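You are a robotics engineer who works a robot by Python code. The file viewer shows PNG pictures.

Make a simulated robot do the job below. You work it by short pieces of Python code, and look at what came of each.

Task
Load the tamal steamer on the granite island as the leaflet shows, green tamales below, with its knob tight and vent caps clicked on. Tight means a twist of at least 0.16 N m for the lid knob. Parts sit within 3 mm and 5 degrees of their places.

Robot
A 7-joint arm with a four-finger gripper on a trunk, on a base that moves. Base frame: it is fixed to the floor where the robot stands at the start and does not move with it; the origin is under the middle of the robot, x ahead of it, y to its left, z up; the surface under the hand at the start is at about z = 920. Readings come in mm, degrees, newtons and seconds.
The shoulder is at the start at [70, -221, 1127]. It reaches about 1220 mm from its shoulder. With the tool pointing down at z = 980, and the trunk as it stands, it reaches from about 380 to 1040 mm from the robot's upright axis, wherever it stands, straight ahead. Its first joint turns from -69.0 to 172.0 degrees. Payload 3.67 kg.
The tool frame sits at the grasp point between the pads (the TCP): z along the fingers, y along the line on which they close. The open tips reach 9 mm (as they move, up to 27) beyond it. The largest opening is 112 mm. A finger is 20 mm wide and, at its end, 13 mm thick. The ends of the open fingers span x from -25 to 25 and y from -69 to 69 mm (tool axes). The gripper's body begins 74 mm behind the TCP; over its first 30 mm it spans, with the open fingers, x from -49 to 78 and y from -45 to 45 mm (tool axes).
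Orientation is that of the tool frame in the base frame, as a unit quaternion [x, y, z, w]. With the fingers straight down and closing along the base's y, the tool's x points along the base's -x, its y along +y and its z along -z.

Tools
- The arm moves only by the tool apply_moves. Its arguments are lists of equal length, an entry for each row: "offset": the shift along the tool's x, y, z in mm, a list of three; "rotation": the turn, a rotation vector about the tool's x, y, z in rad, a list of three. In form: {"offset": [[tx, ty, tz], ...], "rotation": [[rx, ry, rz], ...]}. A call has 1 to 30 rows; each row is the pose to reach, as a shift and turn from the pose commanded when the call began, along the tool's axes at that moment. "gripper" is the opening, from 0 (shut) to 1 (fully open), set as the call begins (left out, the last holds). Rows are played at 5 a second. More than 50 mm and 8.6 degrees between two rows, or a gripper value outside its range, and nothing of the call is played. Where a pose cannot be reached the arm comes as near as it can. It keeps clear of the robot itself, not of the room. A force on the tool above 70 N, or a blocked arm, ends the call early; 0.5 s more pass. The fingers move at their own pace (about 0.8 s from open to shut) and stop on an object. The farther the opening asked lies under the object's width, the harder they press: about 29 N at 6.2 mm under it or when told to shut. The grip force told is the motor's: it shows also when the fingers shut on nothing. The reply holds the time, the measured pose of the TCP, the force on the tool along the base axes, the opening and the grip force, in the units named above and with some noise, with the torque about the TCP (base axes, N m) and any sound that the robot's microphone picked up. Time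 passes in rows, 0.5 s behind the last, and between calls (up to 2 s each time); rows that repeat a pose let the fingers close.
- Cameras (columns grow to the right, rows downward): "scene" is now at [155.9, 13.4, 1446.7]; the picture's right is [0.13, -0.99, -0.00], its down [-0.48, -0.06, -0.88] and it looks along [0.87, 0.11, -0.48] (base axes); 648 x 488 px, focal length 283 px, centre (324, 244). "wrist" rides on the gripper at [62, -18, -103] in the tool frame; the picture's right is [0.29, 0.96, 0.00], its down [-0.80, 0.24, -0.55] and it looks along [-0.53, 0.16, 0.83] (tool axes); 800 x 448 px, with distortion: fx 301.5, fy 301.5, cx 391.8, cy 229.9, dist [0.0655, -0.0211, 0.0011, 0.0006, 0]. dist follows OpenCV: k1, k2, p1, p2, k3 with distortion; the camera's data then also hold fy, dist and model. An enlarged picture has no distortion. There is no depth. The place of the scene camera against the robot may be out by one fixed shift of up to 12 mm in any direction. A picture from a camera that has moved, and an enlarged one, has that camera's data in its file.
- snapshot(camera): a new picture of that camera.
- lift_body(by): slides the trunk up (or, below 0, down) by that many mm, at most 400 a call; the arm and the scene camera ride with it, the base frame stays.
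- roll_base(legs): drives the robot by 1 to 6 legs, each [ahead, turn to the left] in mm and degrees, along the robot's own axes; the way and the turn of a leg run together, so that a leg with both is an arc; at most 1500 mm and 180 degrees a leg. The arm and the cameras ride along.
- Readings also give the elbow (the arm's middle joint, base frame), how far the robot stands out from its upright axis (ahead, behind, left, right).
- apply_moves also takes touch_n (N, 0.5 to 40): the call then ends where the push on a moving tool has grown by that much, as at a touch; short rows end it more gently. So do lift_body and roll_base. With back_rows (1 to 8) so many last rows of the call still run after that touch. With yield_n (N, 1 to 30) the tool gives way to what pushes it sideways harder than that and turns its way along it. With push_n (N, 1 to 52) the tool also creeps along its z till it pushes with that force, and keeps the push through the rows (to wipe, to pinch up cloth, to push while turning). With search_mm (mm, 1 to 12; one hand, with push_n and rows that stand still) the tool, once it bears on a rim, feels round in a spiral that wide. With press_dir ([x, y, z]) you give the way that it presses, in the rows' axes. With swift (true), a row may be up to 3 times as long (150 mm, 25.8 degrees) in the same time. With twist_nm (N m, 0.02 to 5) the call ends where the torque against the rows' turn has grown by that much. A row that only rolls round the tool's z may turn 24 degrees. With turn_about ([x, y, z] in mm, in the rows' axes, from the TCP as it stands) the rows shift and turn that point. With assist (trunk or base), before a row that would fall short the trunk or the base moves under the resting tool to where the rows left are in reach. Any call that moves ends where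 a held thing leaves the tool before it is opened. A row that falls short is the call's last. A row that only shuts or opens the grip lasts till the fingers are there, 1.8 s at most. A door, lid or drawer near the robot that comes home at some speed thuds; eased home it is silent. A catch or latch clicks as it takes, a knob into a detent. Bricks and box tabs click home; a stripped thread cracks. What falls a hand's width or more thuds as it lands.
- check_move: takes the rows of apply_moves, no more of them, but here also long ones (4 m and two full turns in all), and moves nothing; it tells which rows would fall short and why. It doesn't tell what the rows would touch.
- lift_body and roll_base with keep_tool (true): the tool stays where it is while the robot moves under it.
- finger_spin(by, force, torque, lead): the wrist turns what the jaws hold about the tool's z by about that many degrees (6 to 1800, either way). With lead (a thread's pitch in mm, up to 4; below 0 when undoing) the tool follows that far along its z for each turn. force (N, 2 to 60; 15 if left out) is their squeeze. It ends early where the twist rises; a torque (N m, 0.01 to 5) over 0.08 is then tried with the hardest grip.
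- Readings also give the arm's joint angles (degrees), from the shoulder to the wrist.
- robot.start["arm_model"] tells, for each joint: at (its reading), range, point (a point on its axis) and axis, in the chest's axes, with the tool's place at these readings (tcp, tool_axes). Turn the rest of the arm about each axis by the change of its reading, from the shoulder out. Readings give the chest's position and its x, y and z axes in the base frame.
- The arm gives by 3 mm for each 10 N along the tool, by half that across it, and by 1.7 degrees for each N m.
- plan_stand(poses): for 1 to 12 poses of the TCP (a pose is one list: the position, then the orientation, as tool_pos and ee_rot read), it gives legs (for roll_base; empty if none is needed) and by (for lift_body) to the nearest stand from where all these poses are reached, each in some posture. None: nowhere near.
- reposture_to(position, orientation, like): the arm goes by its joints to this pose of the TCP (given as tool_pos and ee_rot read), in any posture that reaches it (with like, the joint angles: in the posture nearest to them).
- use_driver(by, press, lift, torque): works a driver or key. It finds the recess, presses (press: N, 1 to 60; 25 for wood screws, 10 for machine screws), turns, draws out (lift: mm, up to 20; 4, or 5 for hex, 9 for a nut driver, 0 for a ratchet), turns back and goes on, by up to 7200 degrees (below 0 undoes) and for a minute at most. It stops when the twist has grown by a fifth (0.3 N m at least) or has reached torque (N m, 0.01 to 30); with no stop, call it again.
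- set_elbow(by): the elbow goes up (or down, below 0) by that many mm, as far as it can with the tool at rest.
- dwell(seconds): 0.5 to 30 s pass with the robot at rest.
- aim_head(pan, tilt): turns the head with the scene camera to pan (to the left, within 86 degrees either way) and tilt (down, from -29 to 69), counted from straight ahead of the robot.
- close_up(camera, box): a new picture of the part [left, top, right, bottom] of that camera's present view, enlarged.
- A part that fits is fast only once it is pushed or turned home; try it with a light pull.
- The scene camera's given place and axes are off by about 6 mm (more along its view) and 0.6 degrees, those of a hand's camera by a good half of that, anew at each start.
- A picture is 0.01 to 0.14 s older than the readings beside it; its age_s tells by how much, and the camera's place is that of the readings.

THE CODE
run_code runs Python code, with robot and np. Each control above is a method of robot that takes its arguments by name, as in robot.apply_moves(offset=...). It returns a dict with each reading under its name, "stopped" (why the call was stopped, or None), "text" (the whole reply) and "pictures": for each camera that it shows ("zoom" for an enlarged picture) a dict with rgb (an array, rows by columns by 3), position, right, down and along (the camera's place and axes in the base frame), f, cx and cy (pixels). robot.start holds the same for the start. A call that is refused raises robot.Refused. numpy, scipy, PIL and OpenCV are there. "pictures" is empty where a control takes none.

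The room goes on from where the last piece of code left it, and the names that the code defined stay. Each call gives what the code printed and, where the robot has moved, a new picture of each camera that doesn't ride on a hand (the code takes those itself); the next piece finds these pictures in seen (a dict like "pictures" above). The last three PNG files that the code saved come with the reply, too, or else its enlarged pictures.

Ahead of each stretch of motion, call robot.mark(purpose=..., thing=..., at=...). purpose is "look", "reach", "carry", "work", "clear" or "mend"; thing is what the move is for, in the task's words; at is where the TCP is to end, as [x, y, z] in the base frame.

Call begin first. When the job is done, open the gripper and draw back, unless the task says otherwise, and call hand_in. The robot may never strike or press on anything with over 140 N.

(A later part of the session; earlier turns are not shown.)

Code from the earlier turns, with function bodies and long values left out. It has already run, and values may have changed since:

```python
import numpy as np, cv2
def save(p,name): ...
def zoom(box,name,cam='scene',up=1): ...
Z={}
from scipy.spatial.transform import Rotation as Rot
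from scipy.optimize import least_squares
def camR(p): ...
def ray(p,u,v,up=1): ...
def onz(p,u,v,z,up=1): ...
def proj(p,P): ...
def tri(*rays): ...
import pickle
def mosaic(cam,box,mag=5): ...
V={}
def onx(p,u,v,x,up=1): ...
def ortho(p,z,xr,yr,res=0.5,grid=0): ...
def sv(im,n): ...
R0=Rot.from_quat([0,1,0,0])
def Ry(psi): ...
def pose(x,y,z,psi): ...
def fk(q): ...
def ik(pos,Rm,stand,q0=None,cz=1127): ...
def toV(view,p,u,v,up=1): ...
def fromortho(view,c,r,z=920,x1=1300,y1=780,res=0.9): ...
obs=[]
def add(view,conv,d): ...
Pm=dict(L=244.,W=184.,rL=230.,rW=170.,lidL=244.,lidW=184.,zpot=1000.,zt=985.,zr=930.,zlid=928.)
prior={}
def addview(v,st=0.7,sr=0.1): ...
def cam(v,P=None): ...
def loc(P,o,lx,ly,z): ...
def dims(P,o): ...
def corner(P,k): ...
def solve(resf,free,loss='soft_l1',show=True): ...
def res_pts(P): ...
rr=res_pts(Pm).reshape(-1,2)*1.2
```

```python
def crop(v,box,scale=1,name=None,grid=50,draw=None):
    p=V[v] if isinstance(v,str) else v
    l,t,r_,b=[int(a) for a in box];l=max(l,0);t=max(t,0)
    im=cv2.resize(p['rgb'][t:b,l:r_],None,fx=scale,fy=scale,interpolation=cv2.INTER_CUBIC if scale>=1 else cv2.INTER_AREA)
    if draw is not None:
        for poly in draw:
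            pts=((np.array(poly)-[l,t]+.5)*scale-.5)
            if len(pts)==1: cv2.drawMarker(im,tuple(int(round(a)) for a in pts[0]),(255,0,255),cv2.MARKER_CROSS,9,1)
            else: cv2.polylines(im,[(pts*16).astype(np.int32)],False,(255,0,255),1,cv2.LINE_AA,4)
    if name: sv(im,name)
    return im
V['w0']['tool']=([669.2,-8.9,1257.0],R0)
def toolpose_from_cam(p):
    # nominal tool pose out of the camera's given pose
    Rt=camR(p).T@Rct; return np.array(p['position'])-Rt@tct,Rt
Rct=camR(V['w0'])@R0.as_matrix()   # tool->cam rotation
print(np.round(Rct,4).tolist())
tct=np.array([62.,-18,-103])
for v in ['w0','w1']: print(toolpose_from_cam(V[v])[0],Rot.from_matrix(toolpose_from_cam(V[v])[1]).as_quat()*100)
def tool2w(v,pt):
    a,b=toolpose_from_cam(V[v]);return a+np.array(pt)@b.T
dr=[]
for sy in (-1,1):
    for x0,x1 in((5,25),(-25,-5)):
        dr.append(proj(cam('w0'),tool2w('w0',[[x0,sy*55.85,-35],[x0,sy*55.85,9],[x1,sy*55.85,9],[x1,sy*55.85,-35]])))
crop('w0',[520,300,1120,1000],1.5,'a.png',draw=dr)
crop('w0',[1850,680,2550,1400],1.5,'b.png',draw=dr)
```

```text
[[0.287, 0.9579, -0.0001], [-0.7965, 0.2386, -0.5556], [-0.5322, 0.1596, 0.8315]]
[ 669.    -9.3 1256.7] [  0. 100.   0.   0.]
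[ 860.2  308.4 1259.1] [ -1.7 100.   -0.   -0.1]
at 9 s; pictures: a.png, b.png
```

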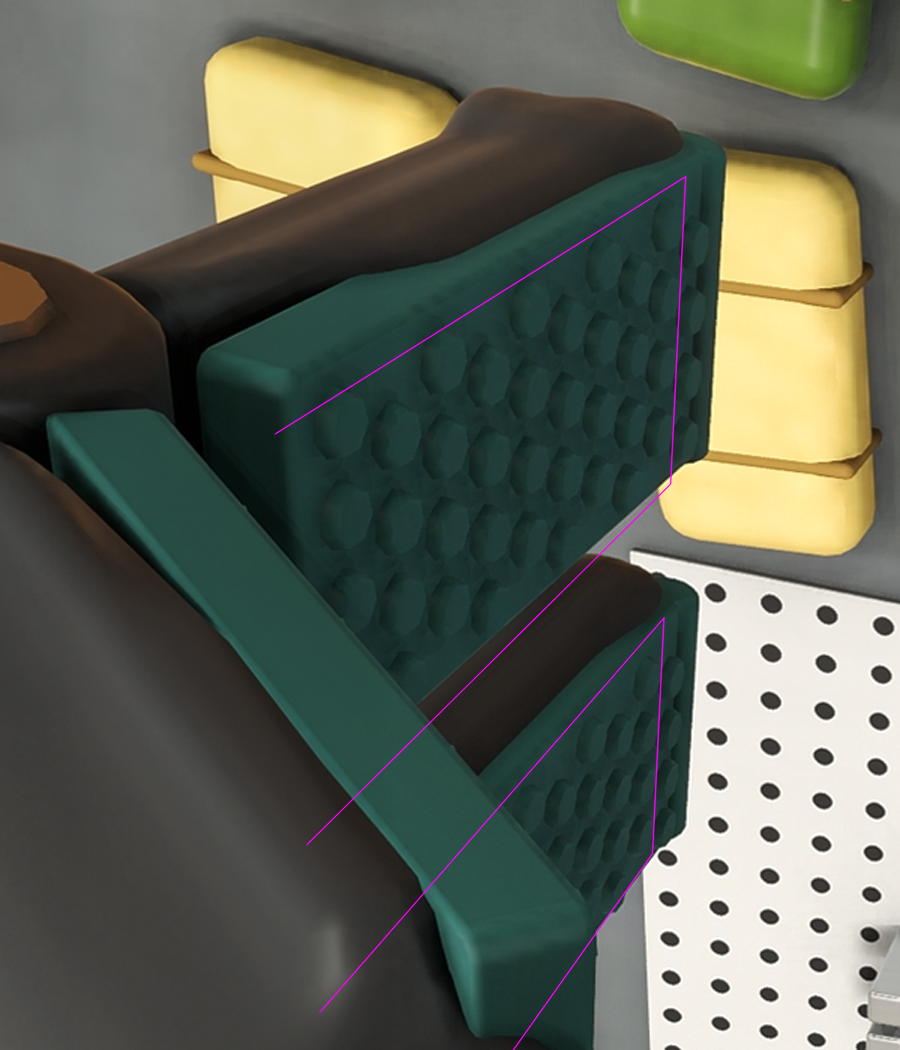

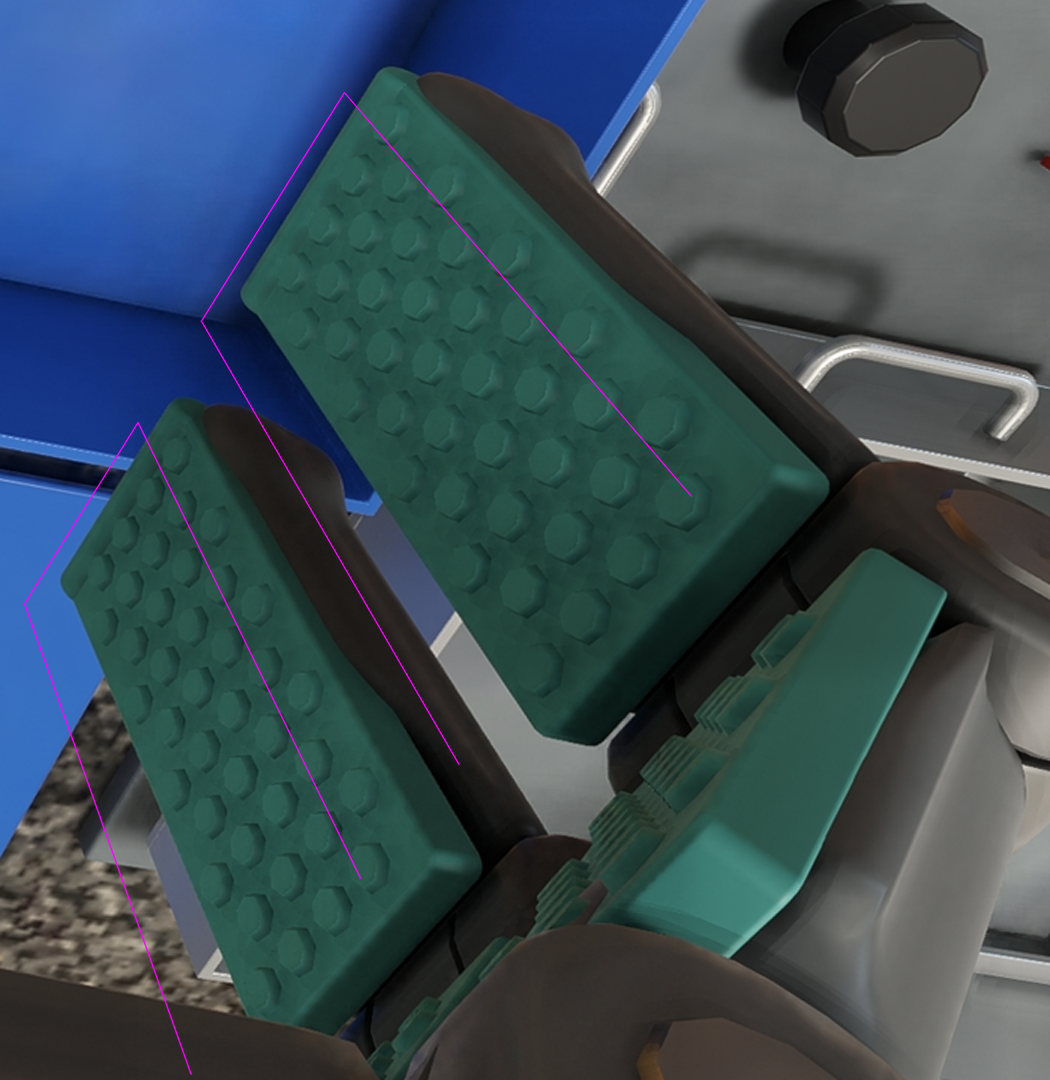

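```python
def c2v(box,scale,u,v): return np.array([(u+.5)/scale-.5+box[0],(v+.5)/scale-.5+box[1]])
gobs=[]
for (sx,io,sy),uv in {(1,'o',-1):(724,146),(1,'i',-1):(709,459),(-1,'i',-1):(699,591),(-1,'o',-1):(686,839)}.items(): gobs.append((('pad',sx,io,sy),'w0',c2v((520,300),1.5,*uv)))
for (sx,io,sy),uv in {(1,'o',1):(381,66),(1,'i',1):(239,298),(-1,'i',1):(175,398),(-1,'o',1):(58,584)}.items(): gobs.append((('pad',sx,io,sy),'w0',c2v((1850,680),1.5,*uv)))
for k,uv in {('piv',1):(496,430),('piv',-1):(817,438),('kn',1):(262,628),('kn',-1):(1030,657)}.items(): gobs.append((k,'s0',toV('s0',Z['grip'],*uv,2)))
for k,uv in {('piv',-1):(484,584),('kn',-1):(221,244),('kn',1):(1273,523)}.items(): gobs.append((k,'w0',np.array(uv)*2+.5))
for k,(m,sd) in dict(xo=(25,.5),xi=(5,.5),ztip=(9,.7),yh=(55.85,.7),pivx=(27,4),pivy=(28,2),pivz=(-76,4),knx=(26,2),kny=(70,2),knz=(-39,4)).items(): Pm[k]=m;prior[k]=(m,sd)
def truetool(v,P):
    a,b=toolpose_from_cam(V[v]);Rm=camR(V[v])
    w=Rm.T@np.radians([P[f'{v}_{i}'] for i in range(3,6)]);Rw=Rot.from_rotvec(w).as_matrix();c=np.array(V[v]['position'])
    return c+Rw@(a-c)+[P[f'{v}_{i}'] for i in range(3)],Rw@b
def gpt(P,k):
    if k[0]=='pad': return np.array([k[1]*P['x'+k[2]],k[3]*P['yh'],P['ztip']])
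    return np.array([P[k[0]+'x'],k[1]*P[k[0]+'y'],P[k[0]+'z']])
toolobs={'w0':[[669.2,-8.9,1257.0]],'w1':[[859.6,307.1,1258.2],[858.9,308.3,1257.2]]}
def res_g(P):
    out=[]
    for k,v,uv in gobs:
        a,b=truetool('w'+v[1:],P)
        out.append((proj(cam(v,P),a+b@gpt(P,k))[0]-uv)/(3 if v[0]=='w' else 1))
    for v,l in toolobs.items():
        for t in l: out.append((truetool(v,P)[0]-t)/0.7)
    return np.concatenate(out)
s=solve(lambda P:np.r_[res_pts(P),res_g(P)],list(Pm))
print(res_g(Pm))
a,b=truetool('w1',Pm)
crop('s1',[700,150,1400,650],1.6,'a.png',draw=[proj(cam('s1'),a+b@gpt(Pm,k)) for k in [('piv',1),('piv',-1),('kn',1),('kn',-1),('pad',1,'o',1),('pad',1,'o',-1)]]);
```

```text
L=237.61(0.66)  W=177.93(0.54)  rL=229.35(1.02)  rW=168.54(0.74)  lidL=243.79(0.77)  lidW=183.40(0.95)  zpot=1003.23(1.32)  zt=997.31(1.36)  zr=933.49(1.77)  zlid=934.20(1.63)  potx=750.70(0.80)  poty=150.06(0.55)  pota=4.05(0.12)  lidx=989.93(1.37)  lidy=166.19(0.79)  lida=4.05(0.13)  t1x=895.23(1.03)  t1y=412.79(0.99)  t1a=4.09(0.12)  t2x=881.49(1.17)  t2y=605.25(1.49)  t2a=4.09(0.12)  r1x=954.94(1.66)  r1y=-90.65(0.91)  r1a=3.90(0.16)  r2x=968.63(2.00)  r2y=-279.31(1.47)  r2a=3.97(0.19)  scene0=2.47(3.69)  scene1=2.53(3.62)  scene2=-2.48(3.83)  scene3=0.45(0.10)  scene4=0.19(0.11)  scene5=0.05(0.10)  wrist0=-1.49(0.26)  wrist1=2.00(0.47)  wrist2=-0.71(0.99)  wrist3=-0.36(0.12)  wrist4=-0.00(0.10)  wrist5=0.02(0.07)  shift0=6.25(3.12)  shift1=-9.57(3.65)  shift2=-3.64(4.24)  s0_0=0.04(0.67)  s0_1=-0.33(0.75)  s0_2=-0.07(0.64)  s0_3=-0.01(0.08)  s0_4=0.01(0.08)  s0_5=0.03(0.08)  w0_0=-0.13(0.53)  w0_1=0.38(0.53)  w0_2=0.32(0.47)  w0_3=0.02(0.09)  w0_4=0.06(0.08)  w0_5=-0.02(0.07)  s1_0=0.00(0.67)  s1_1=0.26(0.71)  s1_2=0.03(0.64)  s1_3=0.02(0.08)  s1_4=0.00(0.08)  s1_5=-0.03(0.08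)  w1_0=-0.40(0.52)  w1_1=-0.57(0.58)  w1_2=-1.10(0.51)  w1_3=-0.02(0.09)  w1_4=-0.02(0.08)  w1_5=-0.02(0.07)  xo=25.04(0.24)  xi=4.90(0.17)  ztip=9.06(0.67)  yh=55.79(0.38)  pivx=25.53(0.80)  pivy=28.05(0.23)  pivz=-75.77(1.06)  knx=26.39(0.44)  kny=69.10(0.33)  knz=-38.56(0.96)
[ 0.4 -0.  -0.4  0.1  0.1  0.2 -0.1 -1.6  0.8 -0.  -0.4  0.2 -0.3  0.4 -0.3  0.1 -0.5 -0.6  0.6  0.2  0.4  0.1  0.5 -0.   0.3 -0.  -0.   0.1 -0.  -0.1 -0.6
  0.1 -0.   0.3  1.  -0.3  1.3 -0.7  1.1]
at 9 s; pictures: a.png
```

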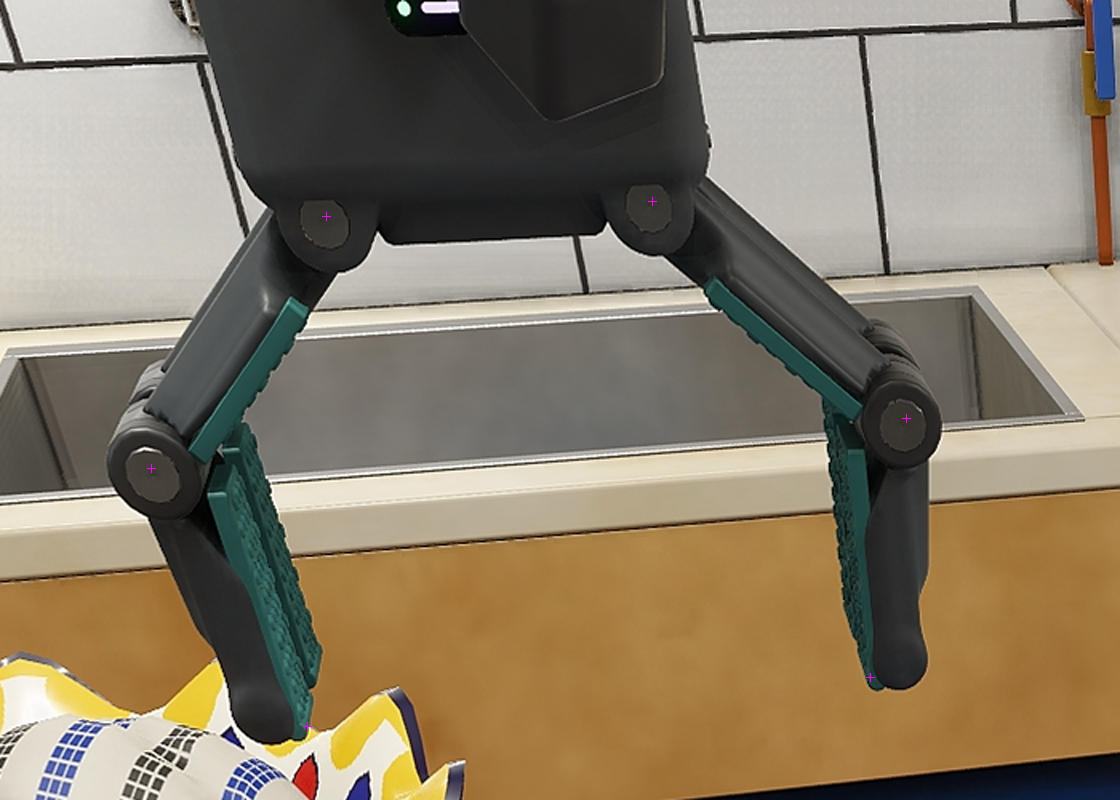

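```python
for k,uv in {('piv',1):(324,223),('piv',-1):(648,208),('kn',1):(153,475),('kn',-1):(902,425)}.items(): gobs.append((k,'s1',c2v((700,150),1.6,*uv)))
s=solve(lambda P:np.r_[res_pts(P),res_g(P)],list(Pm))
def rect(P,o,dx,dy,z,cx=0,cy=0): return np.array([loc(P,o,cx+sx*dx/2,cy+sy*dy/2,z) for sx,sy in [(-1,-1),(-1,1),(1,1),(1,-1),(-1,-1)]])
def look(v,centre,half,name,polys=(),size=1000):
    c=cam(v) if isinstance(v,str) else v;uv=proj(c,centre)[0];d=(np.array(centre)-c['position'])@c['along'];h=half*c['f']/d
    box=[int(uv[0]-h),int(uv[1]-h*.75),int(uv[0]+h),int(uv[1]+h*.75)];box[0]=max(box[0],0);box[1]=max(box[1],0);sc=size/(2*h)
    crop(c,box,sc,name,draw=[proj(c,p) for p in polys]);return dict(c=c,box=box,sc=sc)
def lray(Lk,u,v): return ray(Lk['c'],*c2v(Lk['box'],Lk['sc'],u,v))
def lz(Lk,u,v,z): o,d=lray(Lk,u,v);return o+d*(z-o[2])/d[2]
A=look('w1',corner(Pm,'t1.NL')+[20,-40,-30],75,'a.png')
B=look('s1',corner(Pm,'t1.NL')+[10,0,-30],60,'b.png')
C=look('s0',corner(Pm,'t1.NL')+[10,0,-30],60,'c.png')
```

```text
L=237.71(0.62)  W=178.07(0.49)  rL=229.18(1.02)  rW=168.41(0.73)  lidL=243.90(0.78)  lidW=183.65(0.92)  zpot=1003.32(1.31)  zt=997.14(1.33)  zr=933.66(1.79)  zlid=933.75(1.61)  potx=750.95(0.79)  poty=149.96(0.51)  pota=4.05(0.12)  lidx=990.47(1.34)  lidy=166.36(0.75)  lida=4.00(0.13)  t1x=895.72(1.01)  t1y=412.99(0.88)  t1a=4.08(0.12)  t2x=882.11(1.15)  t2y=605.64(1.32)  t2a=4.10(0.12)  r1x=954.87(1.67)  r1y=-90.69(0.89)  r1a=3.89(0.16)  r2x=968.33(2.01)  r2y=-279.19(1.45)  r2a=3.98(0.19)  scene0=3.14(3.89)  scene1=2.81(3.68)  scene2=-2.60(3.65)  scene3=0.41(0.10)  scene4=0.17(0.11)  scene5=0.06(0.10)  wrist0=-1.46(0.25)  wrist1=1.92(0.48)  wrist2=-0.52(0.97)  wrist3=-0.39(0.12)  wrist4=-0.01(0.09)  wrist5=0.03(0.07)  shift0=6.81(3.06)  shift1=-9.35(3.82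)  shift2=-2.89(4.30)  s0_0=0.09(0.68)  s0_1=-0.15(0.67)  s0_2=-0.31(0.71)  s0_3=0.00(0.08)  s0_4=0.01(0.08)  s0_5=0.03(0.08)  w0_0=-0.05(0.52)  w0_1=0.24(0.50)  w0_2=0.55(0.50)  w0_3=0.05(0.09)  w0_4=0.06(0.07)  w0_5=-0.01(0.07)  s1_0=-0.04(0.68)  s1_1=0.09(0.66)  s1_2=0.28(0.70)  s1_3=0.01(0.08)  s1_4=-0.01(0.08)  s1_5=-0.03(0.08)  w1_0=-0.50(0.53)  w1_1=-0.40(0.52)  w1_2=-1.41(0.52)  w1_3=-0.06(0.10)  w1_4=-0.03(0.08)  w1_5=-0.01(0.07)  xo=25.01(0.23)  xi=4.90(0.17)  ztip=9.05(0.67)  yh=55.70(0.37)  pivx=25.64(0.67)  pivy=27.96(0.17)  pivz=-75.70(1.00)  knx=26.41(0.45)  kny=68.91(0.27)  knz=-38.48(0.96)
at 9 s; pictures: a.png, b.png, c.png
```

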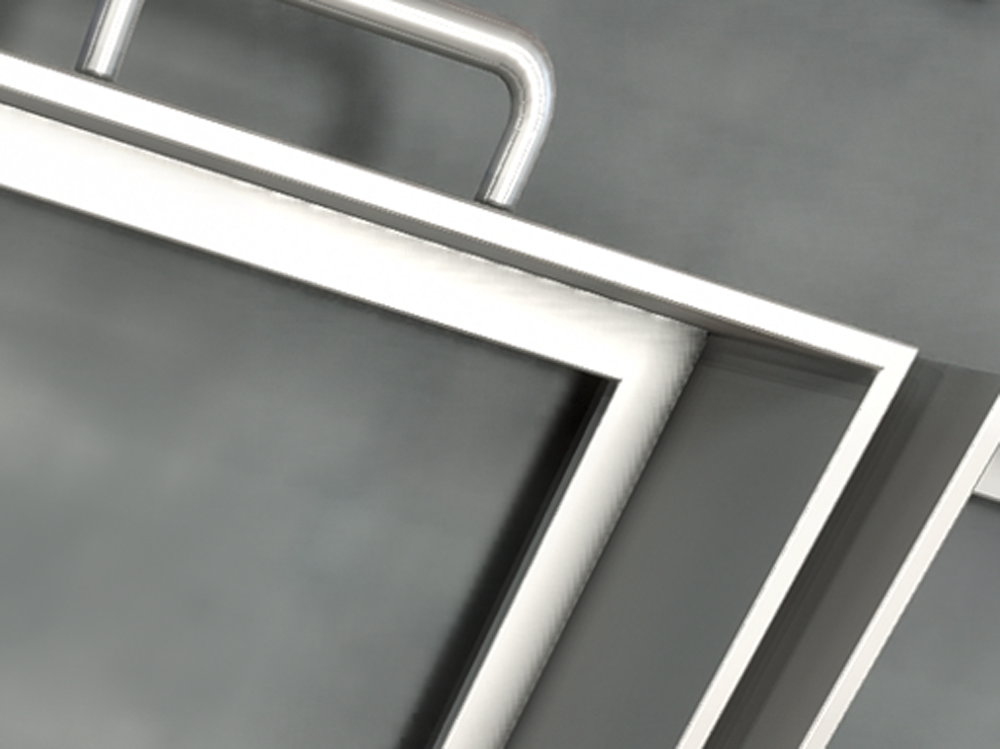

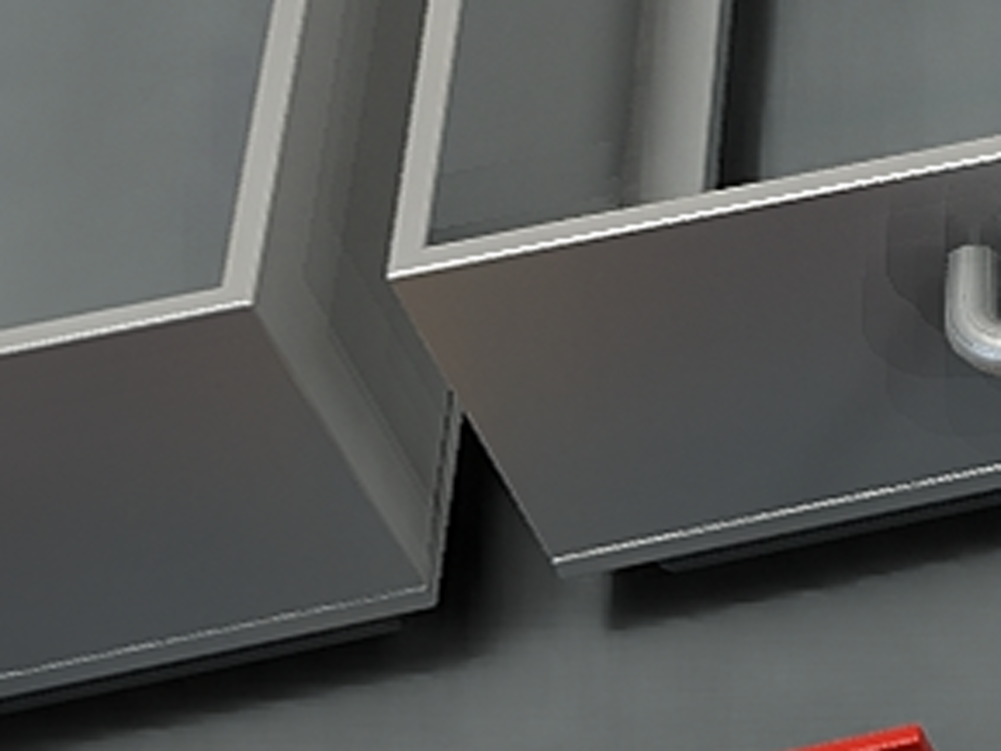

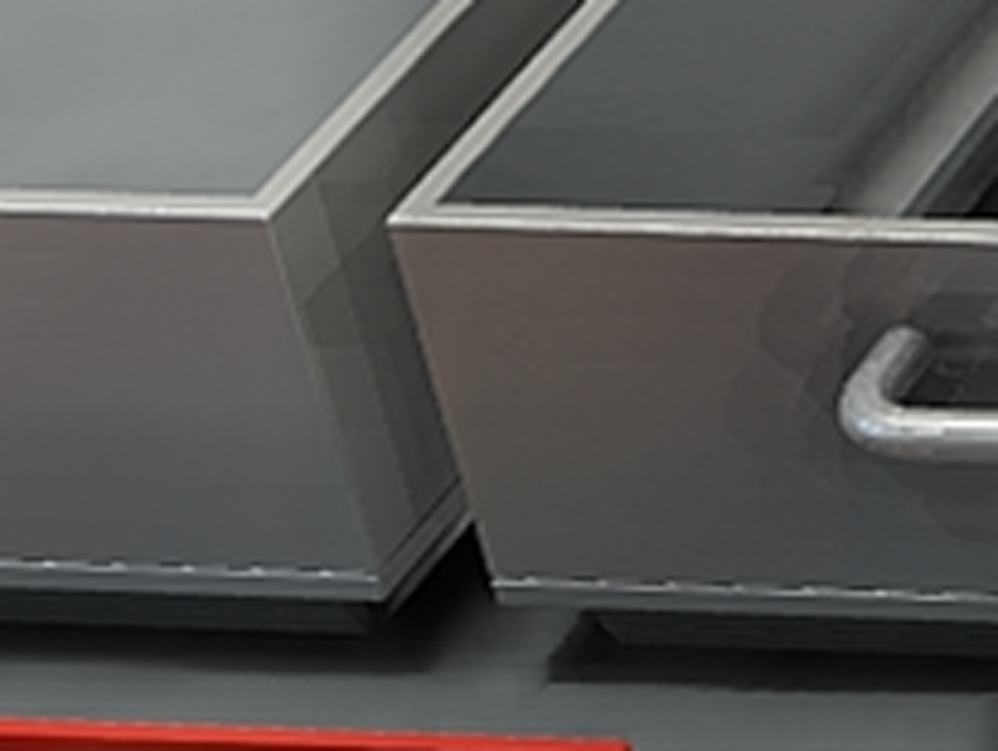

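```python
def inv(o,p,P=None):
    P=P or Pm;a=np.radians(P[o+'a']);d=np.array(p)-[P[o+'x'],P[o+'y'],0]
    return np.array([d[0]*np.cos(a)+d[1]*np.sin(a),-d[0]*np.sin(a)+d[1]*np.cos(a),d[2]])
def onvert(r,xy):
    o,d=r;t=((np.array(xy[:2])-o[:2])@d[:2])/(d[:2]@d[:2]);return o+t*d
print('outer',inv('t1',lz(A,918,348,Pm['zt'])),'inner',inv('t1',lz(A,878,371,Pm['zt'])))
ic=lz(A,878,371,Pm['zt']);pl=onvert(lray(A,707,332),ic);print('ledge',inv('t1',pl),'ledge inner',inv('t1',lz(A,622,380,pl[2])))
print('bottom',inv('t1',onvert(lray(B,563,577),corner(Pm,'t1.NL'))),inv('t1',onvert(lray(C,497,603),corner(Pm,'t1.NL'))),'seam',inv('t1',onvert(lray(C,492,582),corner(Pm,'t1.NL'))))
print('skirt',inv('t1',tri(lray(B,667,573),lray(C,620,643))[0]),tri(lray(B,667,573),lray(C,620,643))[1])
print('tray corner',tri(ray(cam('s0'),*toV('s0',Z['knob'],748,757,1.6)),ray(cam('w0'),*toV('w0',Z['wdiv'],872,27,1.6)),ray(cam('s1'),*toV('s1',Z['s1l'],1171,743,2))))
print('pot bottom',onvert(ray(cam('s0'),*toV('s0',Z['pot'],838,721,1.6)),corner(Pm,'pot.NR')),onvert(ray(cam('s1'),*toV('s1',Z['s1l'],1230,610,2)),corner(Pm,'pot.NL')))
c=loc(Pm,'r1',0,0,950)
A=look('w1',c,40,'a.png');B=look('w0',c,40,'b.png');C=look('s0',c,40,'c.png')
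```

```text
outer [-119.4   89.   997.1] inner [-115.6   85.3  997.1]
ledge [-115.3   85.3  944.9] ledge inner [-105.9   75.9  944.9]
bottom [-119.    89.4  941.9] [-119.4   89.9  942. ] seam [-119.4   89.8  945.1]
skirt [-110.3   82.1  929.4] [0.0, 0.0]
tray corner (array([592.2, 294.5, 929.3]), [0.6, 0.3, 0.5])
pot bottom [670.5  25.2 919.3] [653.8 263.2 921.4]
at 9 s; pictures: a.png, b.png, c.png
```

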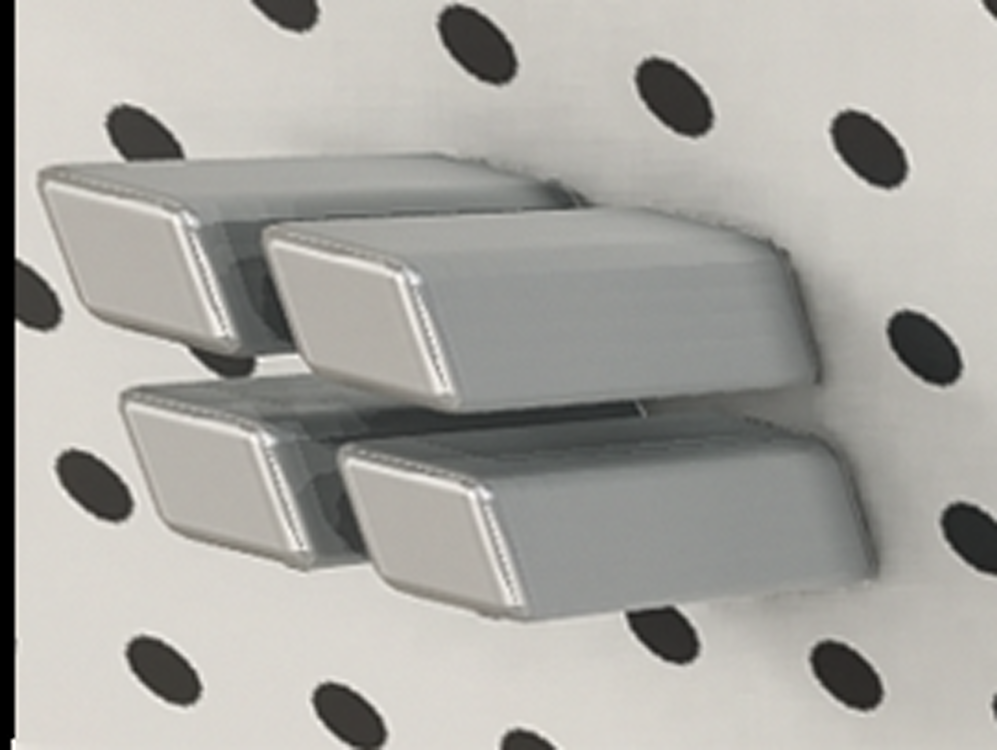

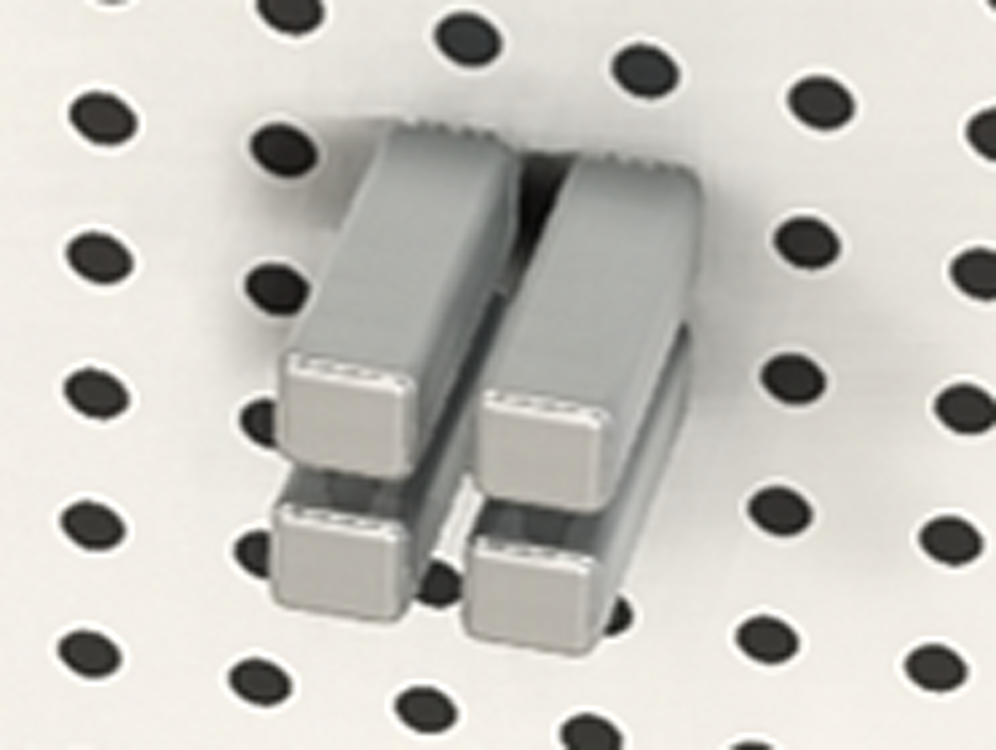

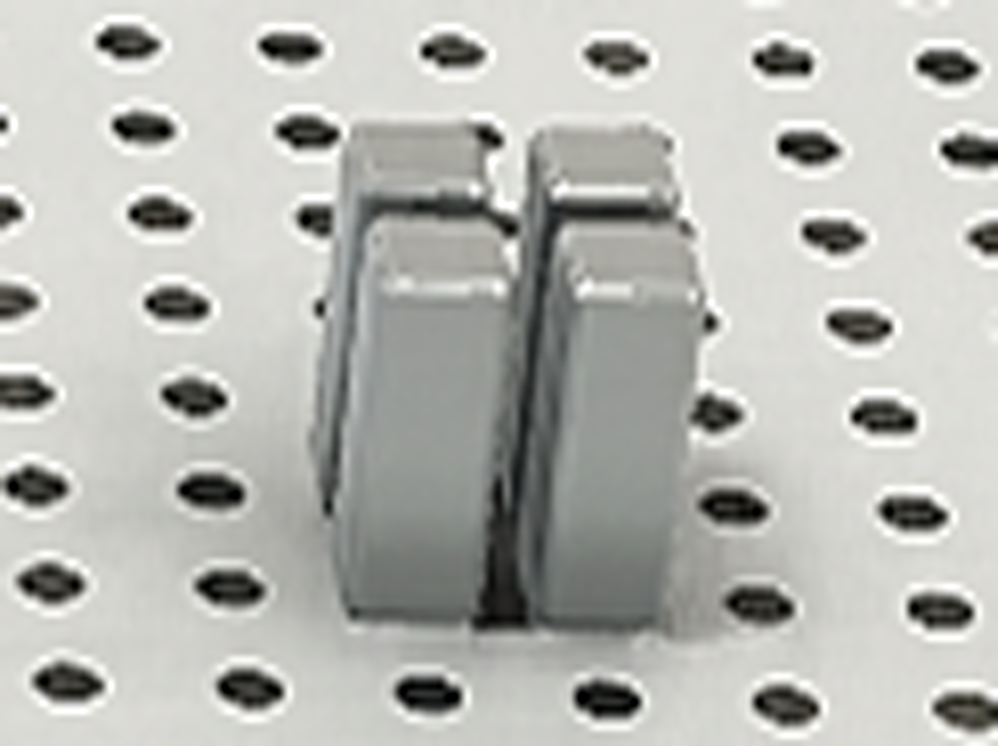

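```python
# post top centres: NR, NL, FR, FL
for n,a,b,c in [('NR',(135,262),(347,420),(635,258)),('NL',(358,322),(543,455),(440,256)),('FR',(212,478),(340,564),(605,162)),('FL',(430,535),(530,598),(415,160))]:
    p,e=tri(lray(A,*a),lray(B,*b),lray(C,*c));print(n,inv('r1',p),e)
zt=p[2]
for uv in [(282,352),(417,375),(412,478),(277,455),(480,392),(612,410),(605,515),(475,495),(272,600),(402,622),(465,636),(593,657)]: print(uv,inv('r1',lz(B,*uv,zt)))
for uv in [(392,122),(520,148),(577,155),(703,172)]: print('base',inv('r1',lz(B,*uv,Pm['zr'])))
c=np.array([655,570,950])
A=look('s1',c,150,'a.png',size=1400);B=look('s0',c,150,'b.png',size=1400);C=look('w0',c+[10,0,0],130,'c.png',size=1400)
```

```text
NR [ -7.   -8.1 966.4] [0.4, 0.1, 0.5]
NL [ -6.8   6.9 966.2] [0.6, 0.2, 0.8]
FR [  7.7  -7.9 966.4] [0.6, 0.1, 0.7]
FL [  7.9   6.9 966.2] [0.7, 0.3, 1.0]
(282, 352) [-12.2 -13.2 966.2]
(417, 375) [-12.3  -3.  966.2]
(412, 478) [ -2.   -2.9 966.2]
(277, 455) [ -2.  -13.3 966.2]
(480, 392) [-11.7   1.8 966.2]
(612, 410) [-12.2  11.8 966.2]
(605, 515) [ -1.6  11.9 966.2]
(475, 495) [ -1.4   1.9 966.2]
(272, 600) [ 12.8 -13.2 966.2]
(402, 622) [ 12.8  -3.1 966.2]
(465, 636) [ 13.2   1.8 966.2]
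(593, 657) [ 13.1  11.8 966.2]
base [-10.9 -13.5 933.7]
base [-10.5  -3.2 933.7]
base [-10.9   1.3 933.7]
base [-11.4  11.4 933.7]
at 9 s; pictures: a.png, b.png, c.png
```

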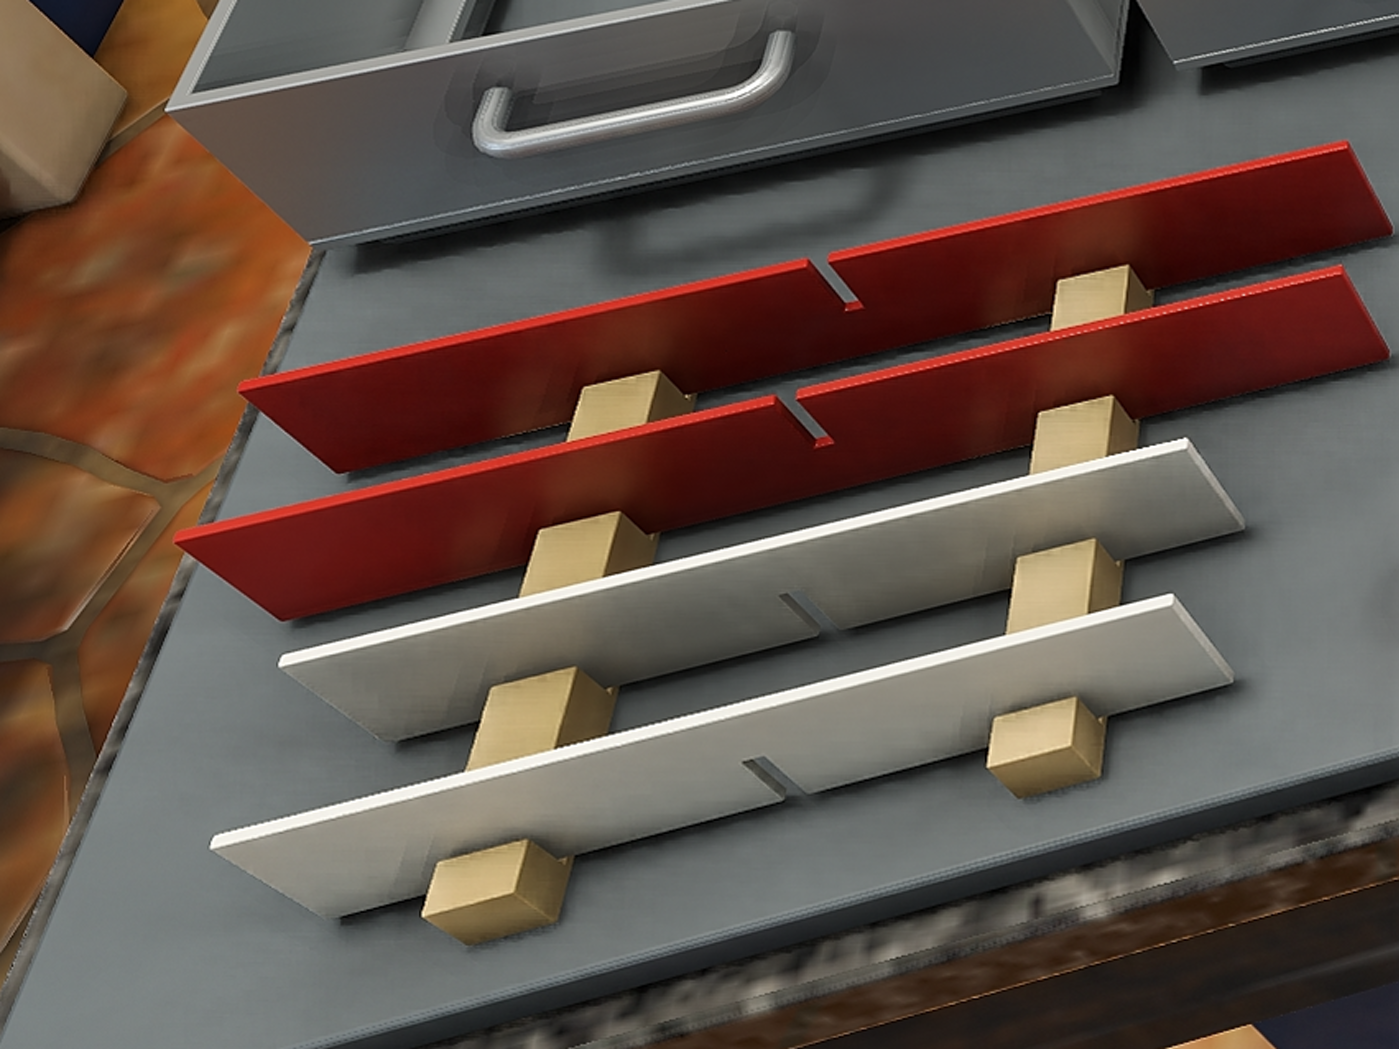

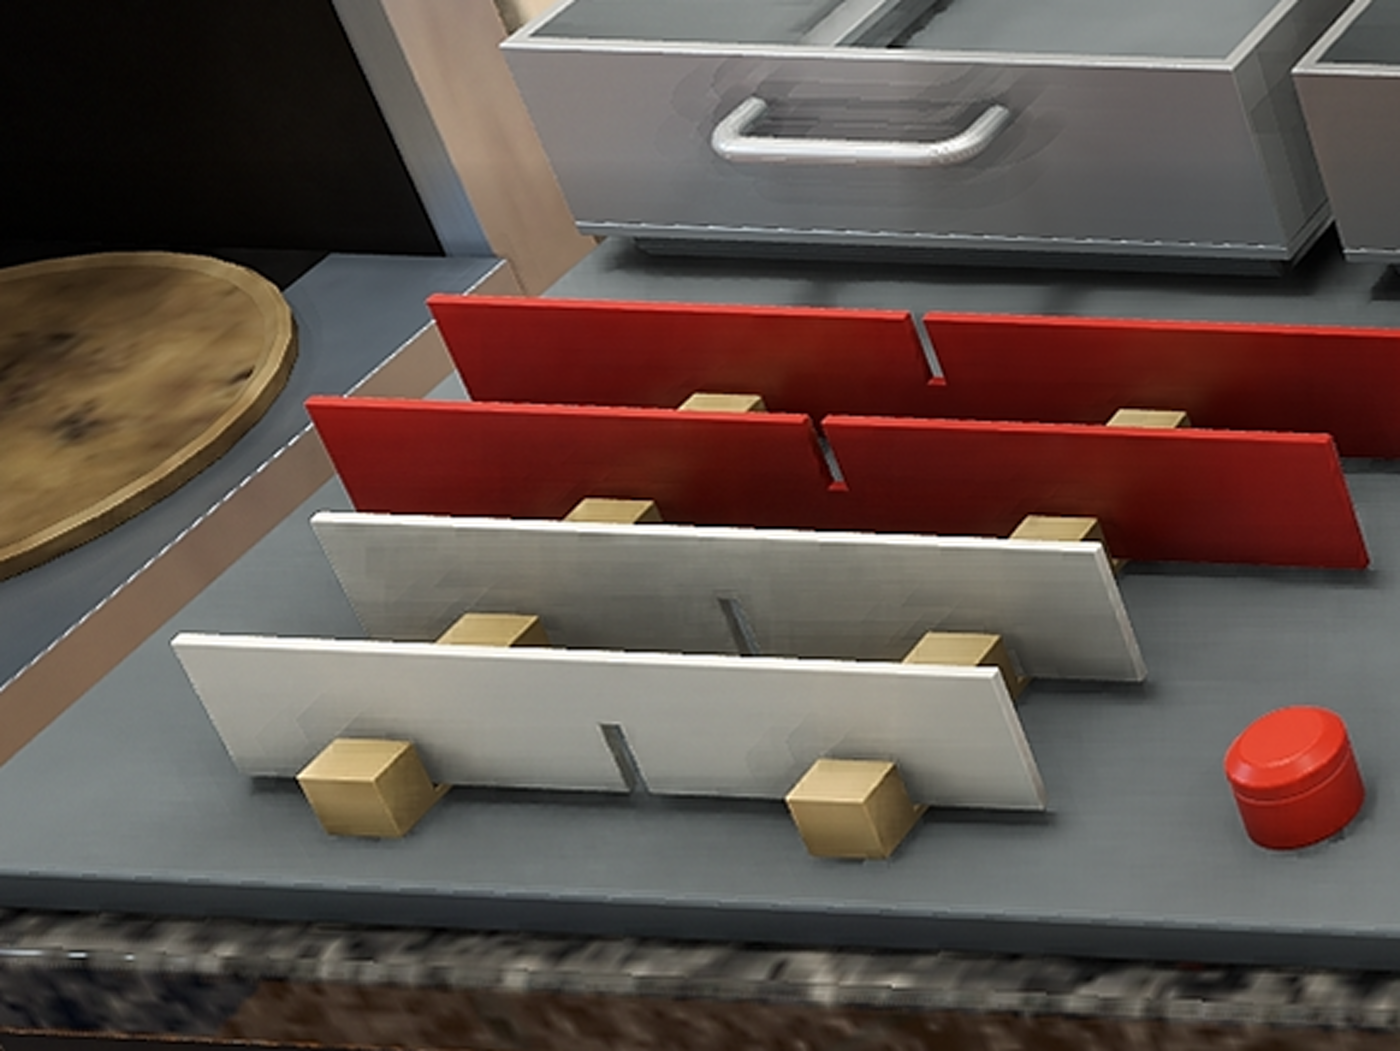

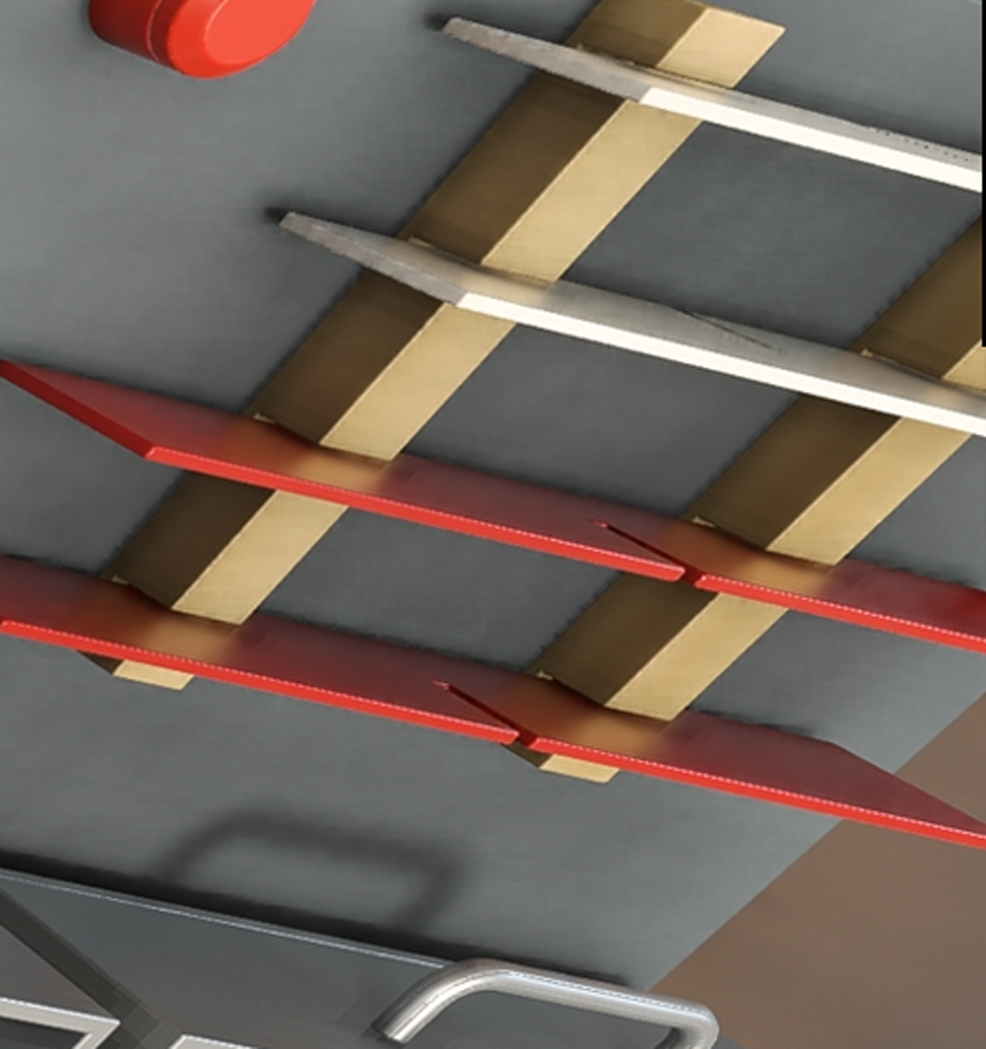

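```python
D={'red2 L':[(A,241,385),(B,429,298)],'red2 R':[(A,1349,145),(C,1,625)],'red2 nL':[(A,807,263),(B,909,315),(C,537,746)],'red2 nR':[(A,829,258),(B,925,315),(C,514,738)],
'red1 L':[(A,176,537),(B,307,400)],'red1 R':[(A,1343,269),(B,1330,437),(C,149,453)],'red1 nL':[(A,776,399),(B,807,417),(C,698,582)],'red1 nR':[(A,797,395),(B,824,419),(C,681,576)],
'wh2 L':[(A,280,661),(B,313,516)],'wh2 R':[(A,1188,443),(B,1101,547),(C,463,299)],'wh1 L':[(A,212,843),(B,175,637)],'wh1 R':[(A,1173,599),(B,997,672),(C,646,95)],
'red1 botR':[(A,1390,355),(B,1368,567)],'wh1 botR':[(A,1234,682),(B,1045,809),(C,449,25)],'wh1 notch top':[(A,752,759),(B,610,724)],'red1 notch bot':[(A,824,442),(B,838,487)],'block top':[(A,1071,744),(B,868,800)],'block top L':[(A,988,765),(B,787,799)],'block2 top R':[(A,513,892),(B,378,780)],'block2 top L':[(A,422,914),(B,297,779)]}
DP={}
for k,l in D.items():
    p,e=tri(*[lray(*a) for a in l]);DP[k]=p;print(k,p,e)
for k in ['red1','red2','wh1','wh2']:
    d=DP[k+' L']-DP[k+' R'];print(k,(DP[k+' L']+DP[k+' R'])/2,np.linalg.norm(d),np.degrees(np.arctan2(-d[0],d[1])))
print('thick',lz(C,463,293,968),lz(C,458,306,968), 'wh',lz(C,800,381,968),lz(C,797,394,968))
c=np.array([655,375,945])
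A=look('s1',c,90,'a.png',size=1200);B=look('s0',c,90,'b.png',size=1200);C=look('w0',c,90,'c.png',size=1200)
```

```text
red2 L [697.4 663.4 970.1] [0.3, 0.3]
red2 R [714.1 438.1 969.3] [0.5, 0.5]
red2 nL [706.5 553.9 969.2] [0.6, 0.5, 1.1]
red2 nR [706.6 549.6 969.1] [0.5, 0.2, 0.4]
red1 L [661.2 660.6 970.4] [0.2, 0.2]
red1 R [678.5 435.8 969.2] [0.4, 0.1, 0.5]
red1 nL [670.9 551.3 968.9] [0.6, 0.1, 0.6]
red1 nR [670.8 547.2 969. ] [0.5, 0.2, 0.6]
wh2 L [628.  629.  970.1] [0.2, 0.2]
wh2 R [640.5 463.  969.2] [0.3, 0.2, 0.5]
wh1 L [591.8 625.9 970.7] [0.1, 0.1]
wh1 R [604.8 460.7 969. ] [0.3, 0.2, 0.4]
red1 botR [678.  435.6 933.6] [0.1, 0.1]
wh1 botR [604.4 461.1 933.1] [0.7, 0.3, 1.0]
wh1 notch top [597.6 543.9 952. ] [0.0, 0.0]
red1 notch bot [669.7 549.  951. ] [0.2, 0.2]
block top [591.  485.8 945.3] [0.2, 0.2]
block top L [589.5 501.4 945.5] [0.3, 0.3]
block2 top R [583.8 585.4 945.3] [0.2, 0.2]
block2 top L [582.7 601.4 945.1] [0.4, 0.4]
red1 [669.9 548.2 969.8] 225.5057802103359 4.423973009067673
red2 [705.8 550.8 969.7] 225.90746684552036 4.24154367349085
wh1 [598.3 543.3 969.9] 165.6980217776515 4.5020941758719655
wh2 [634.2 546.  969.6] 166.50695838352206 4.327634686996112
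thick [640.  464.2 968. ] [642.1 465.4 968. ] wh [636.1 533.7 968. ] [638.1 535.5 968. ]
at 9 s; pictures: a.png, b.png, c.png
```

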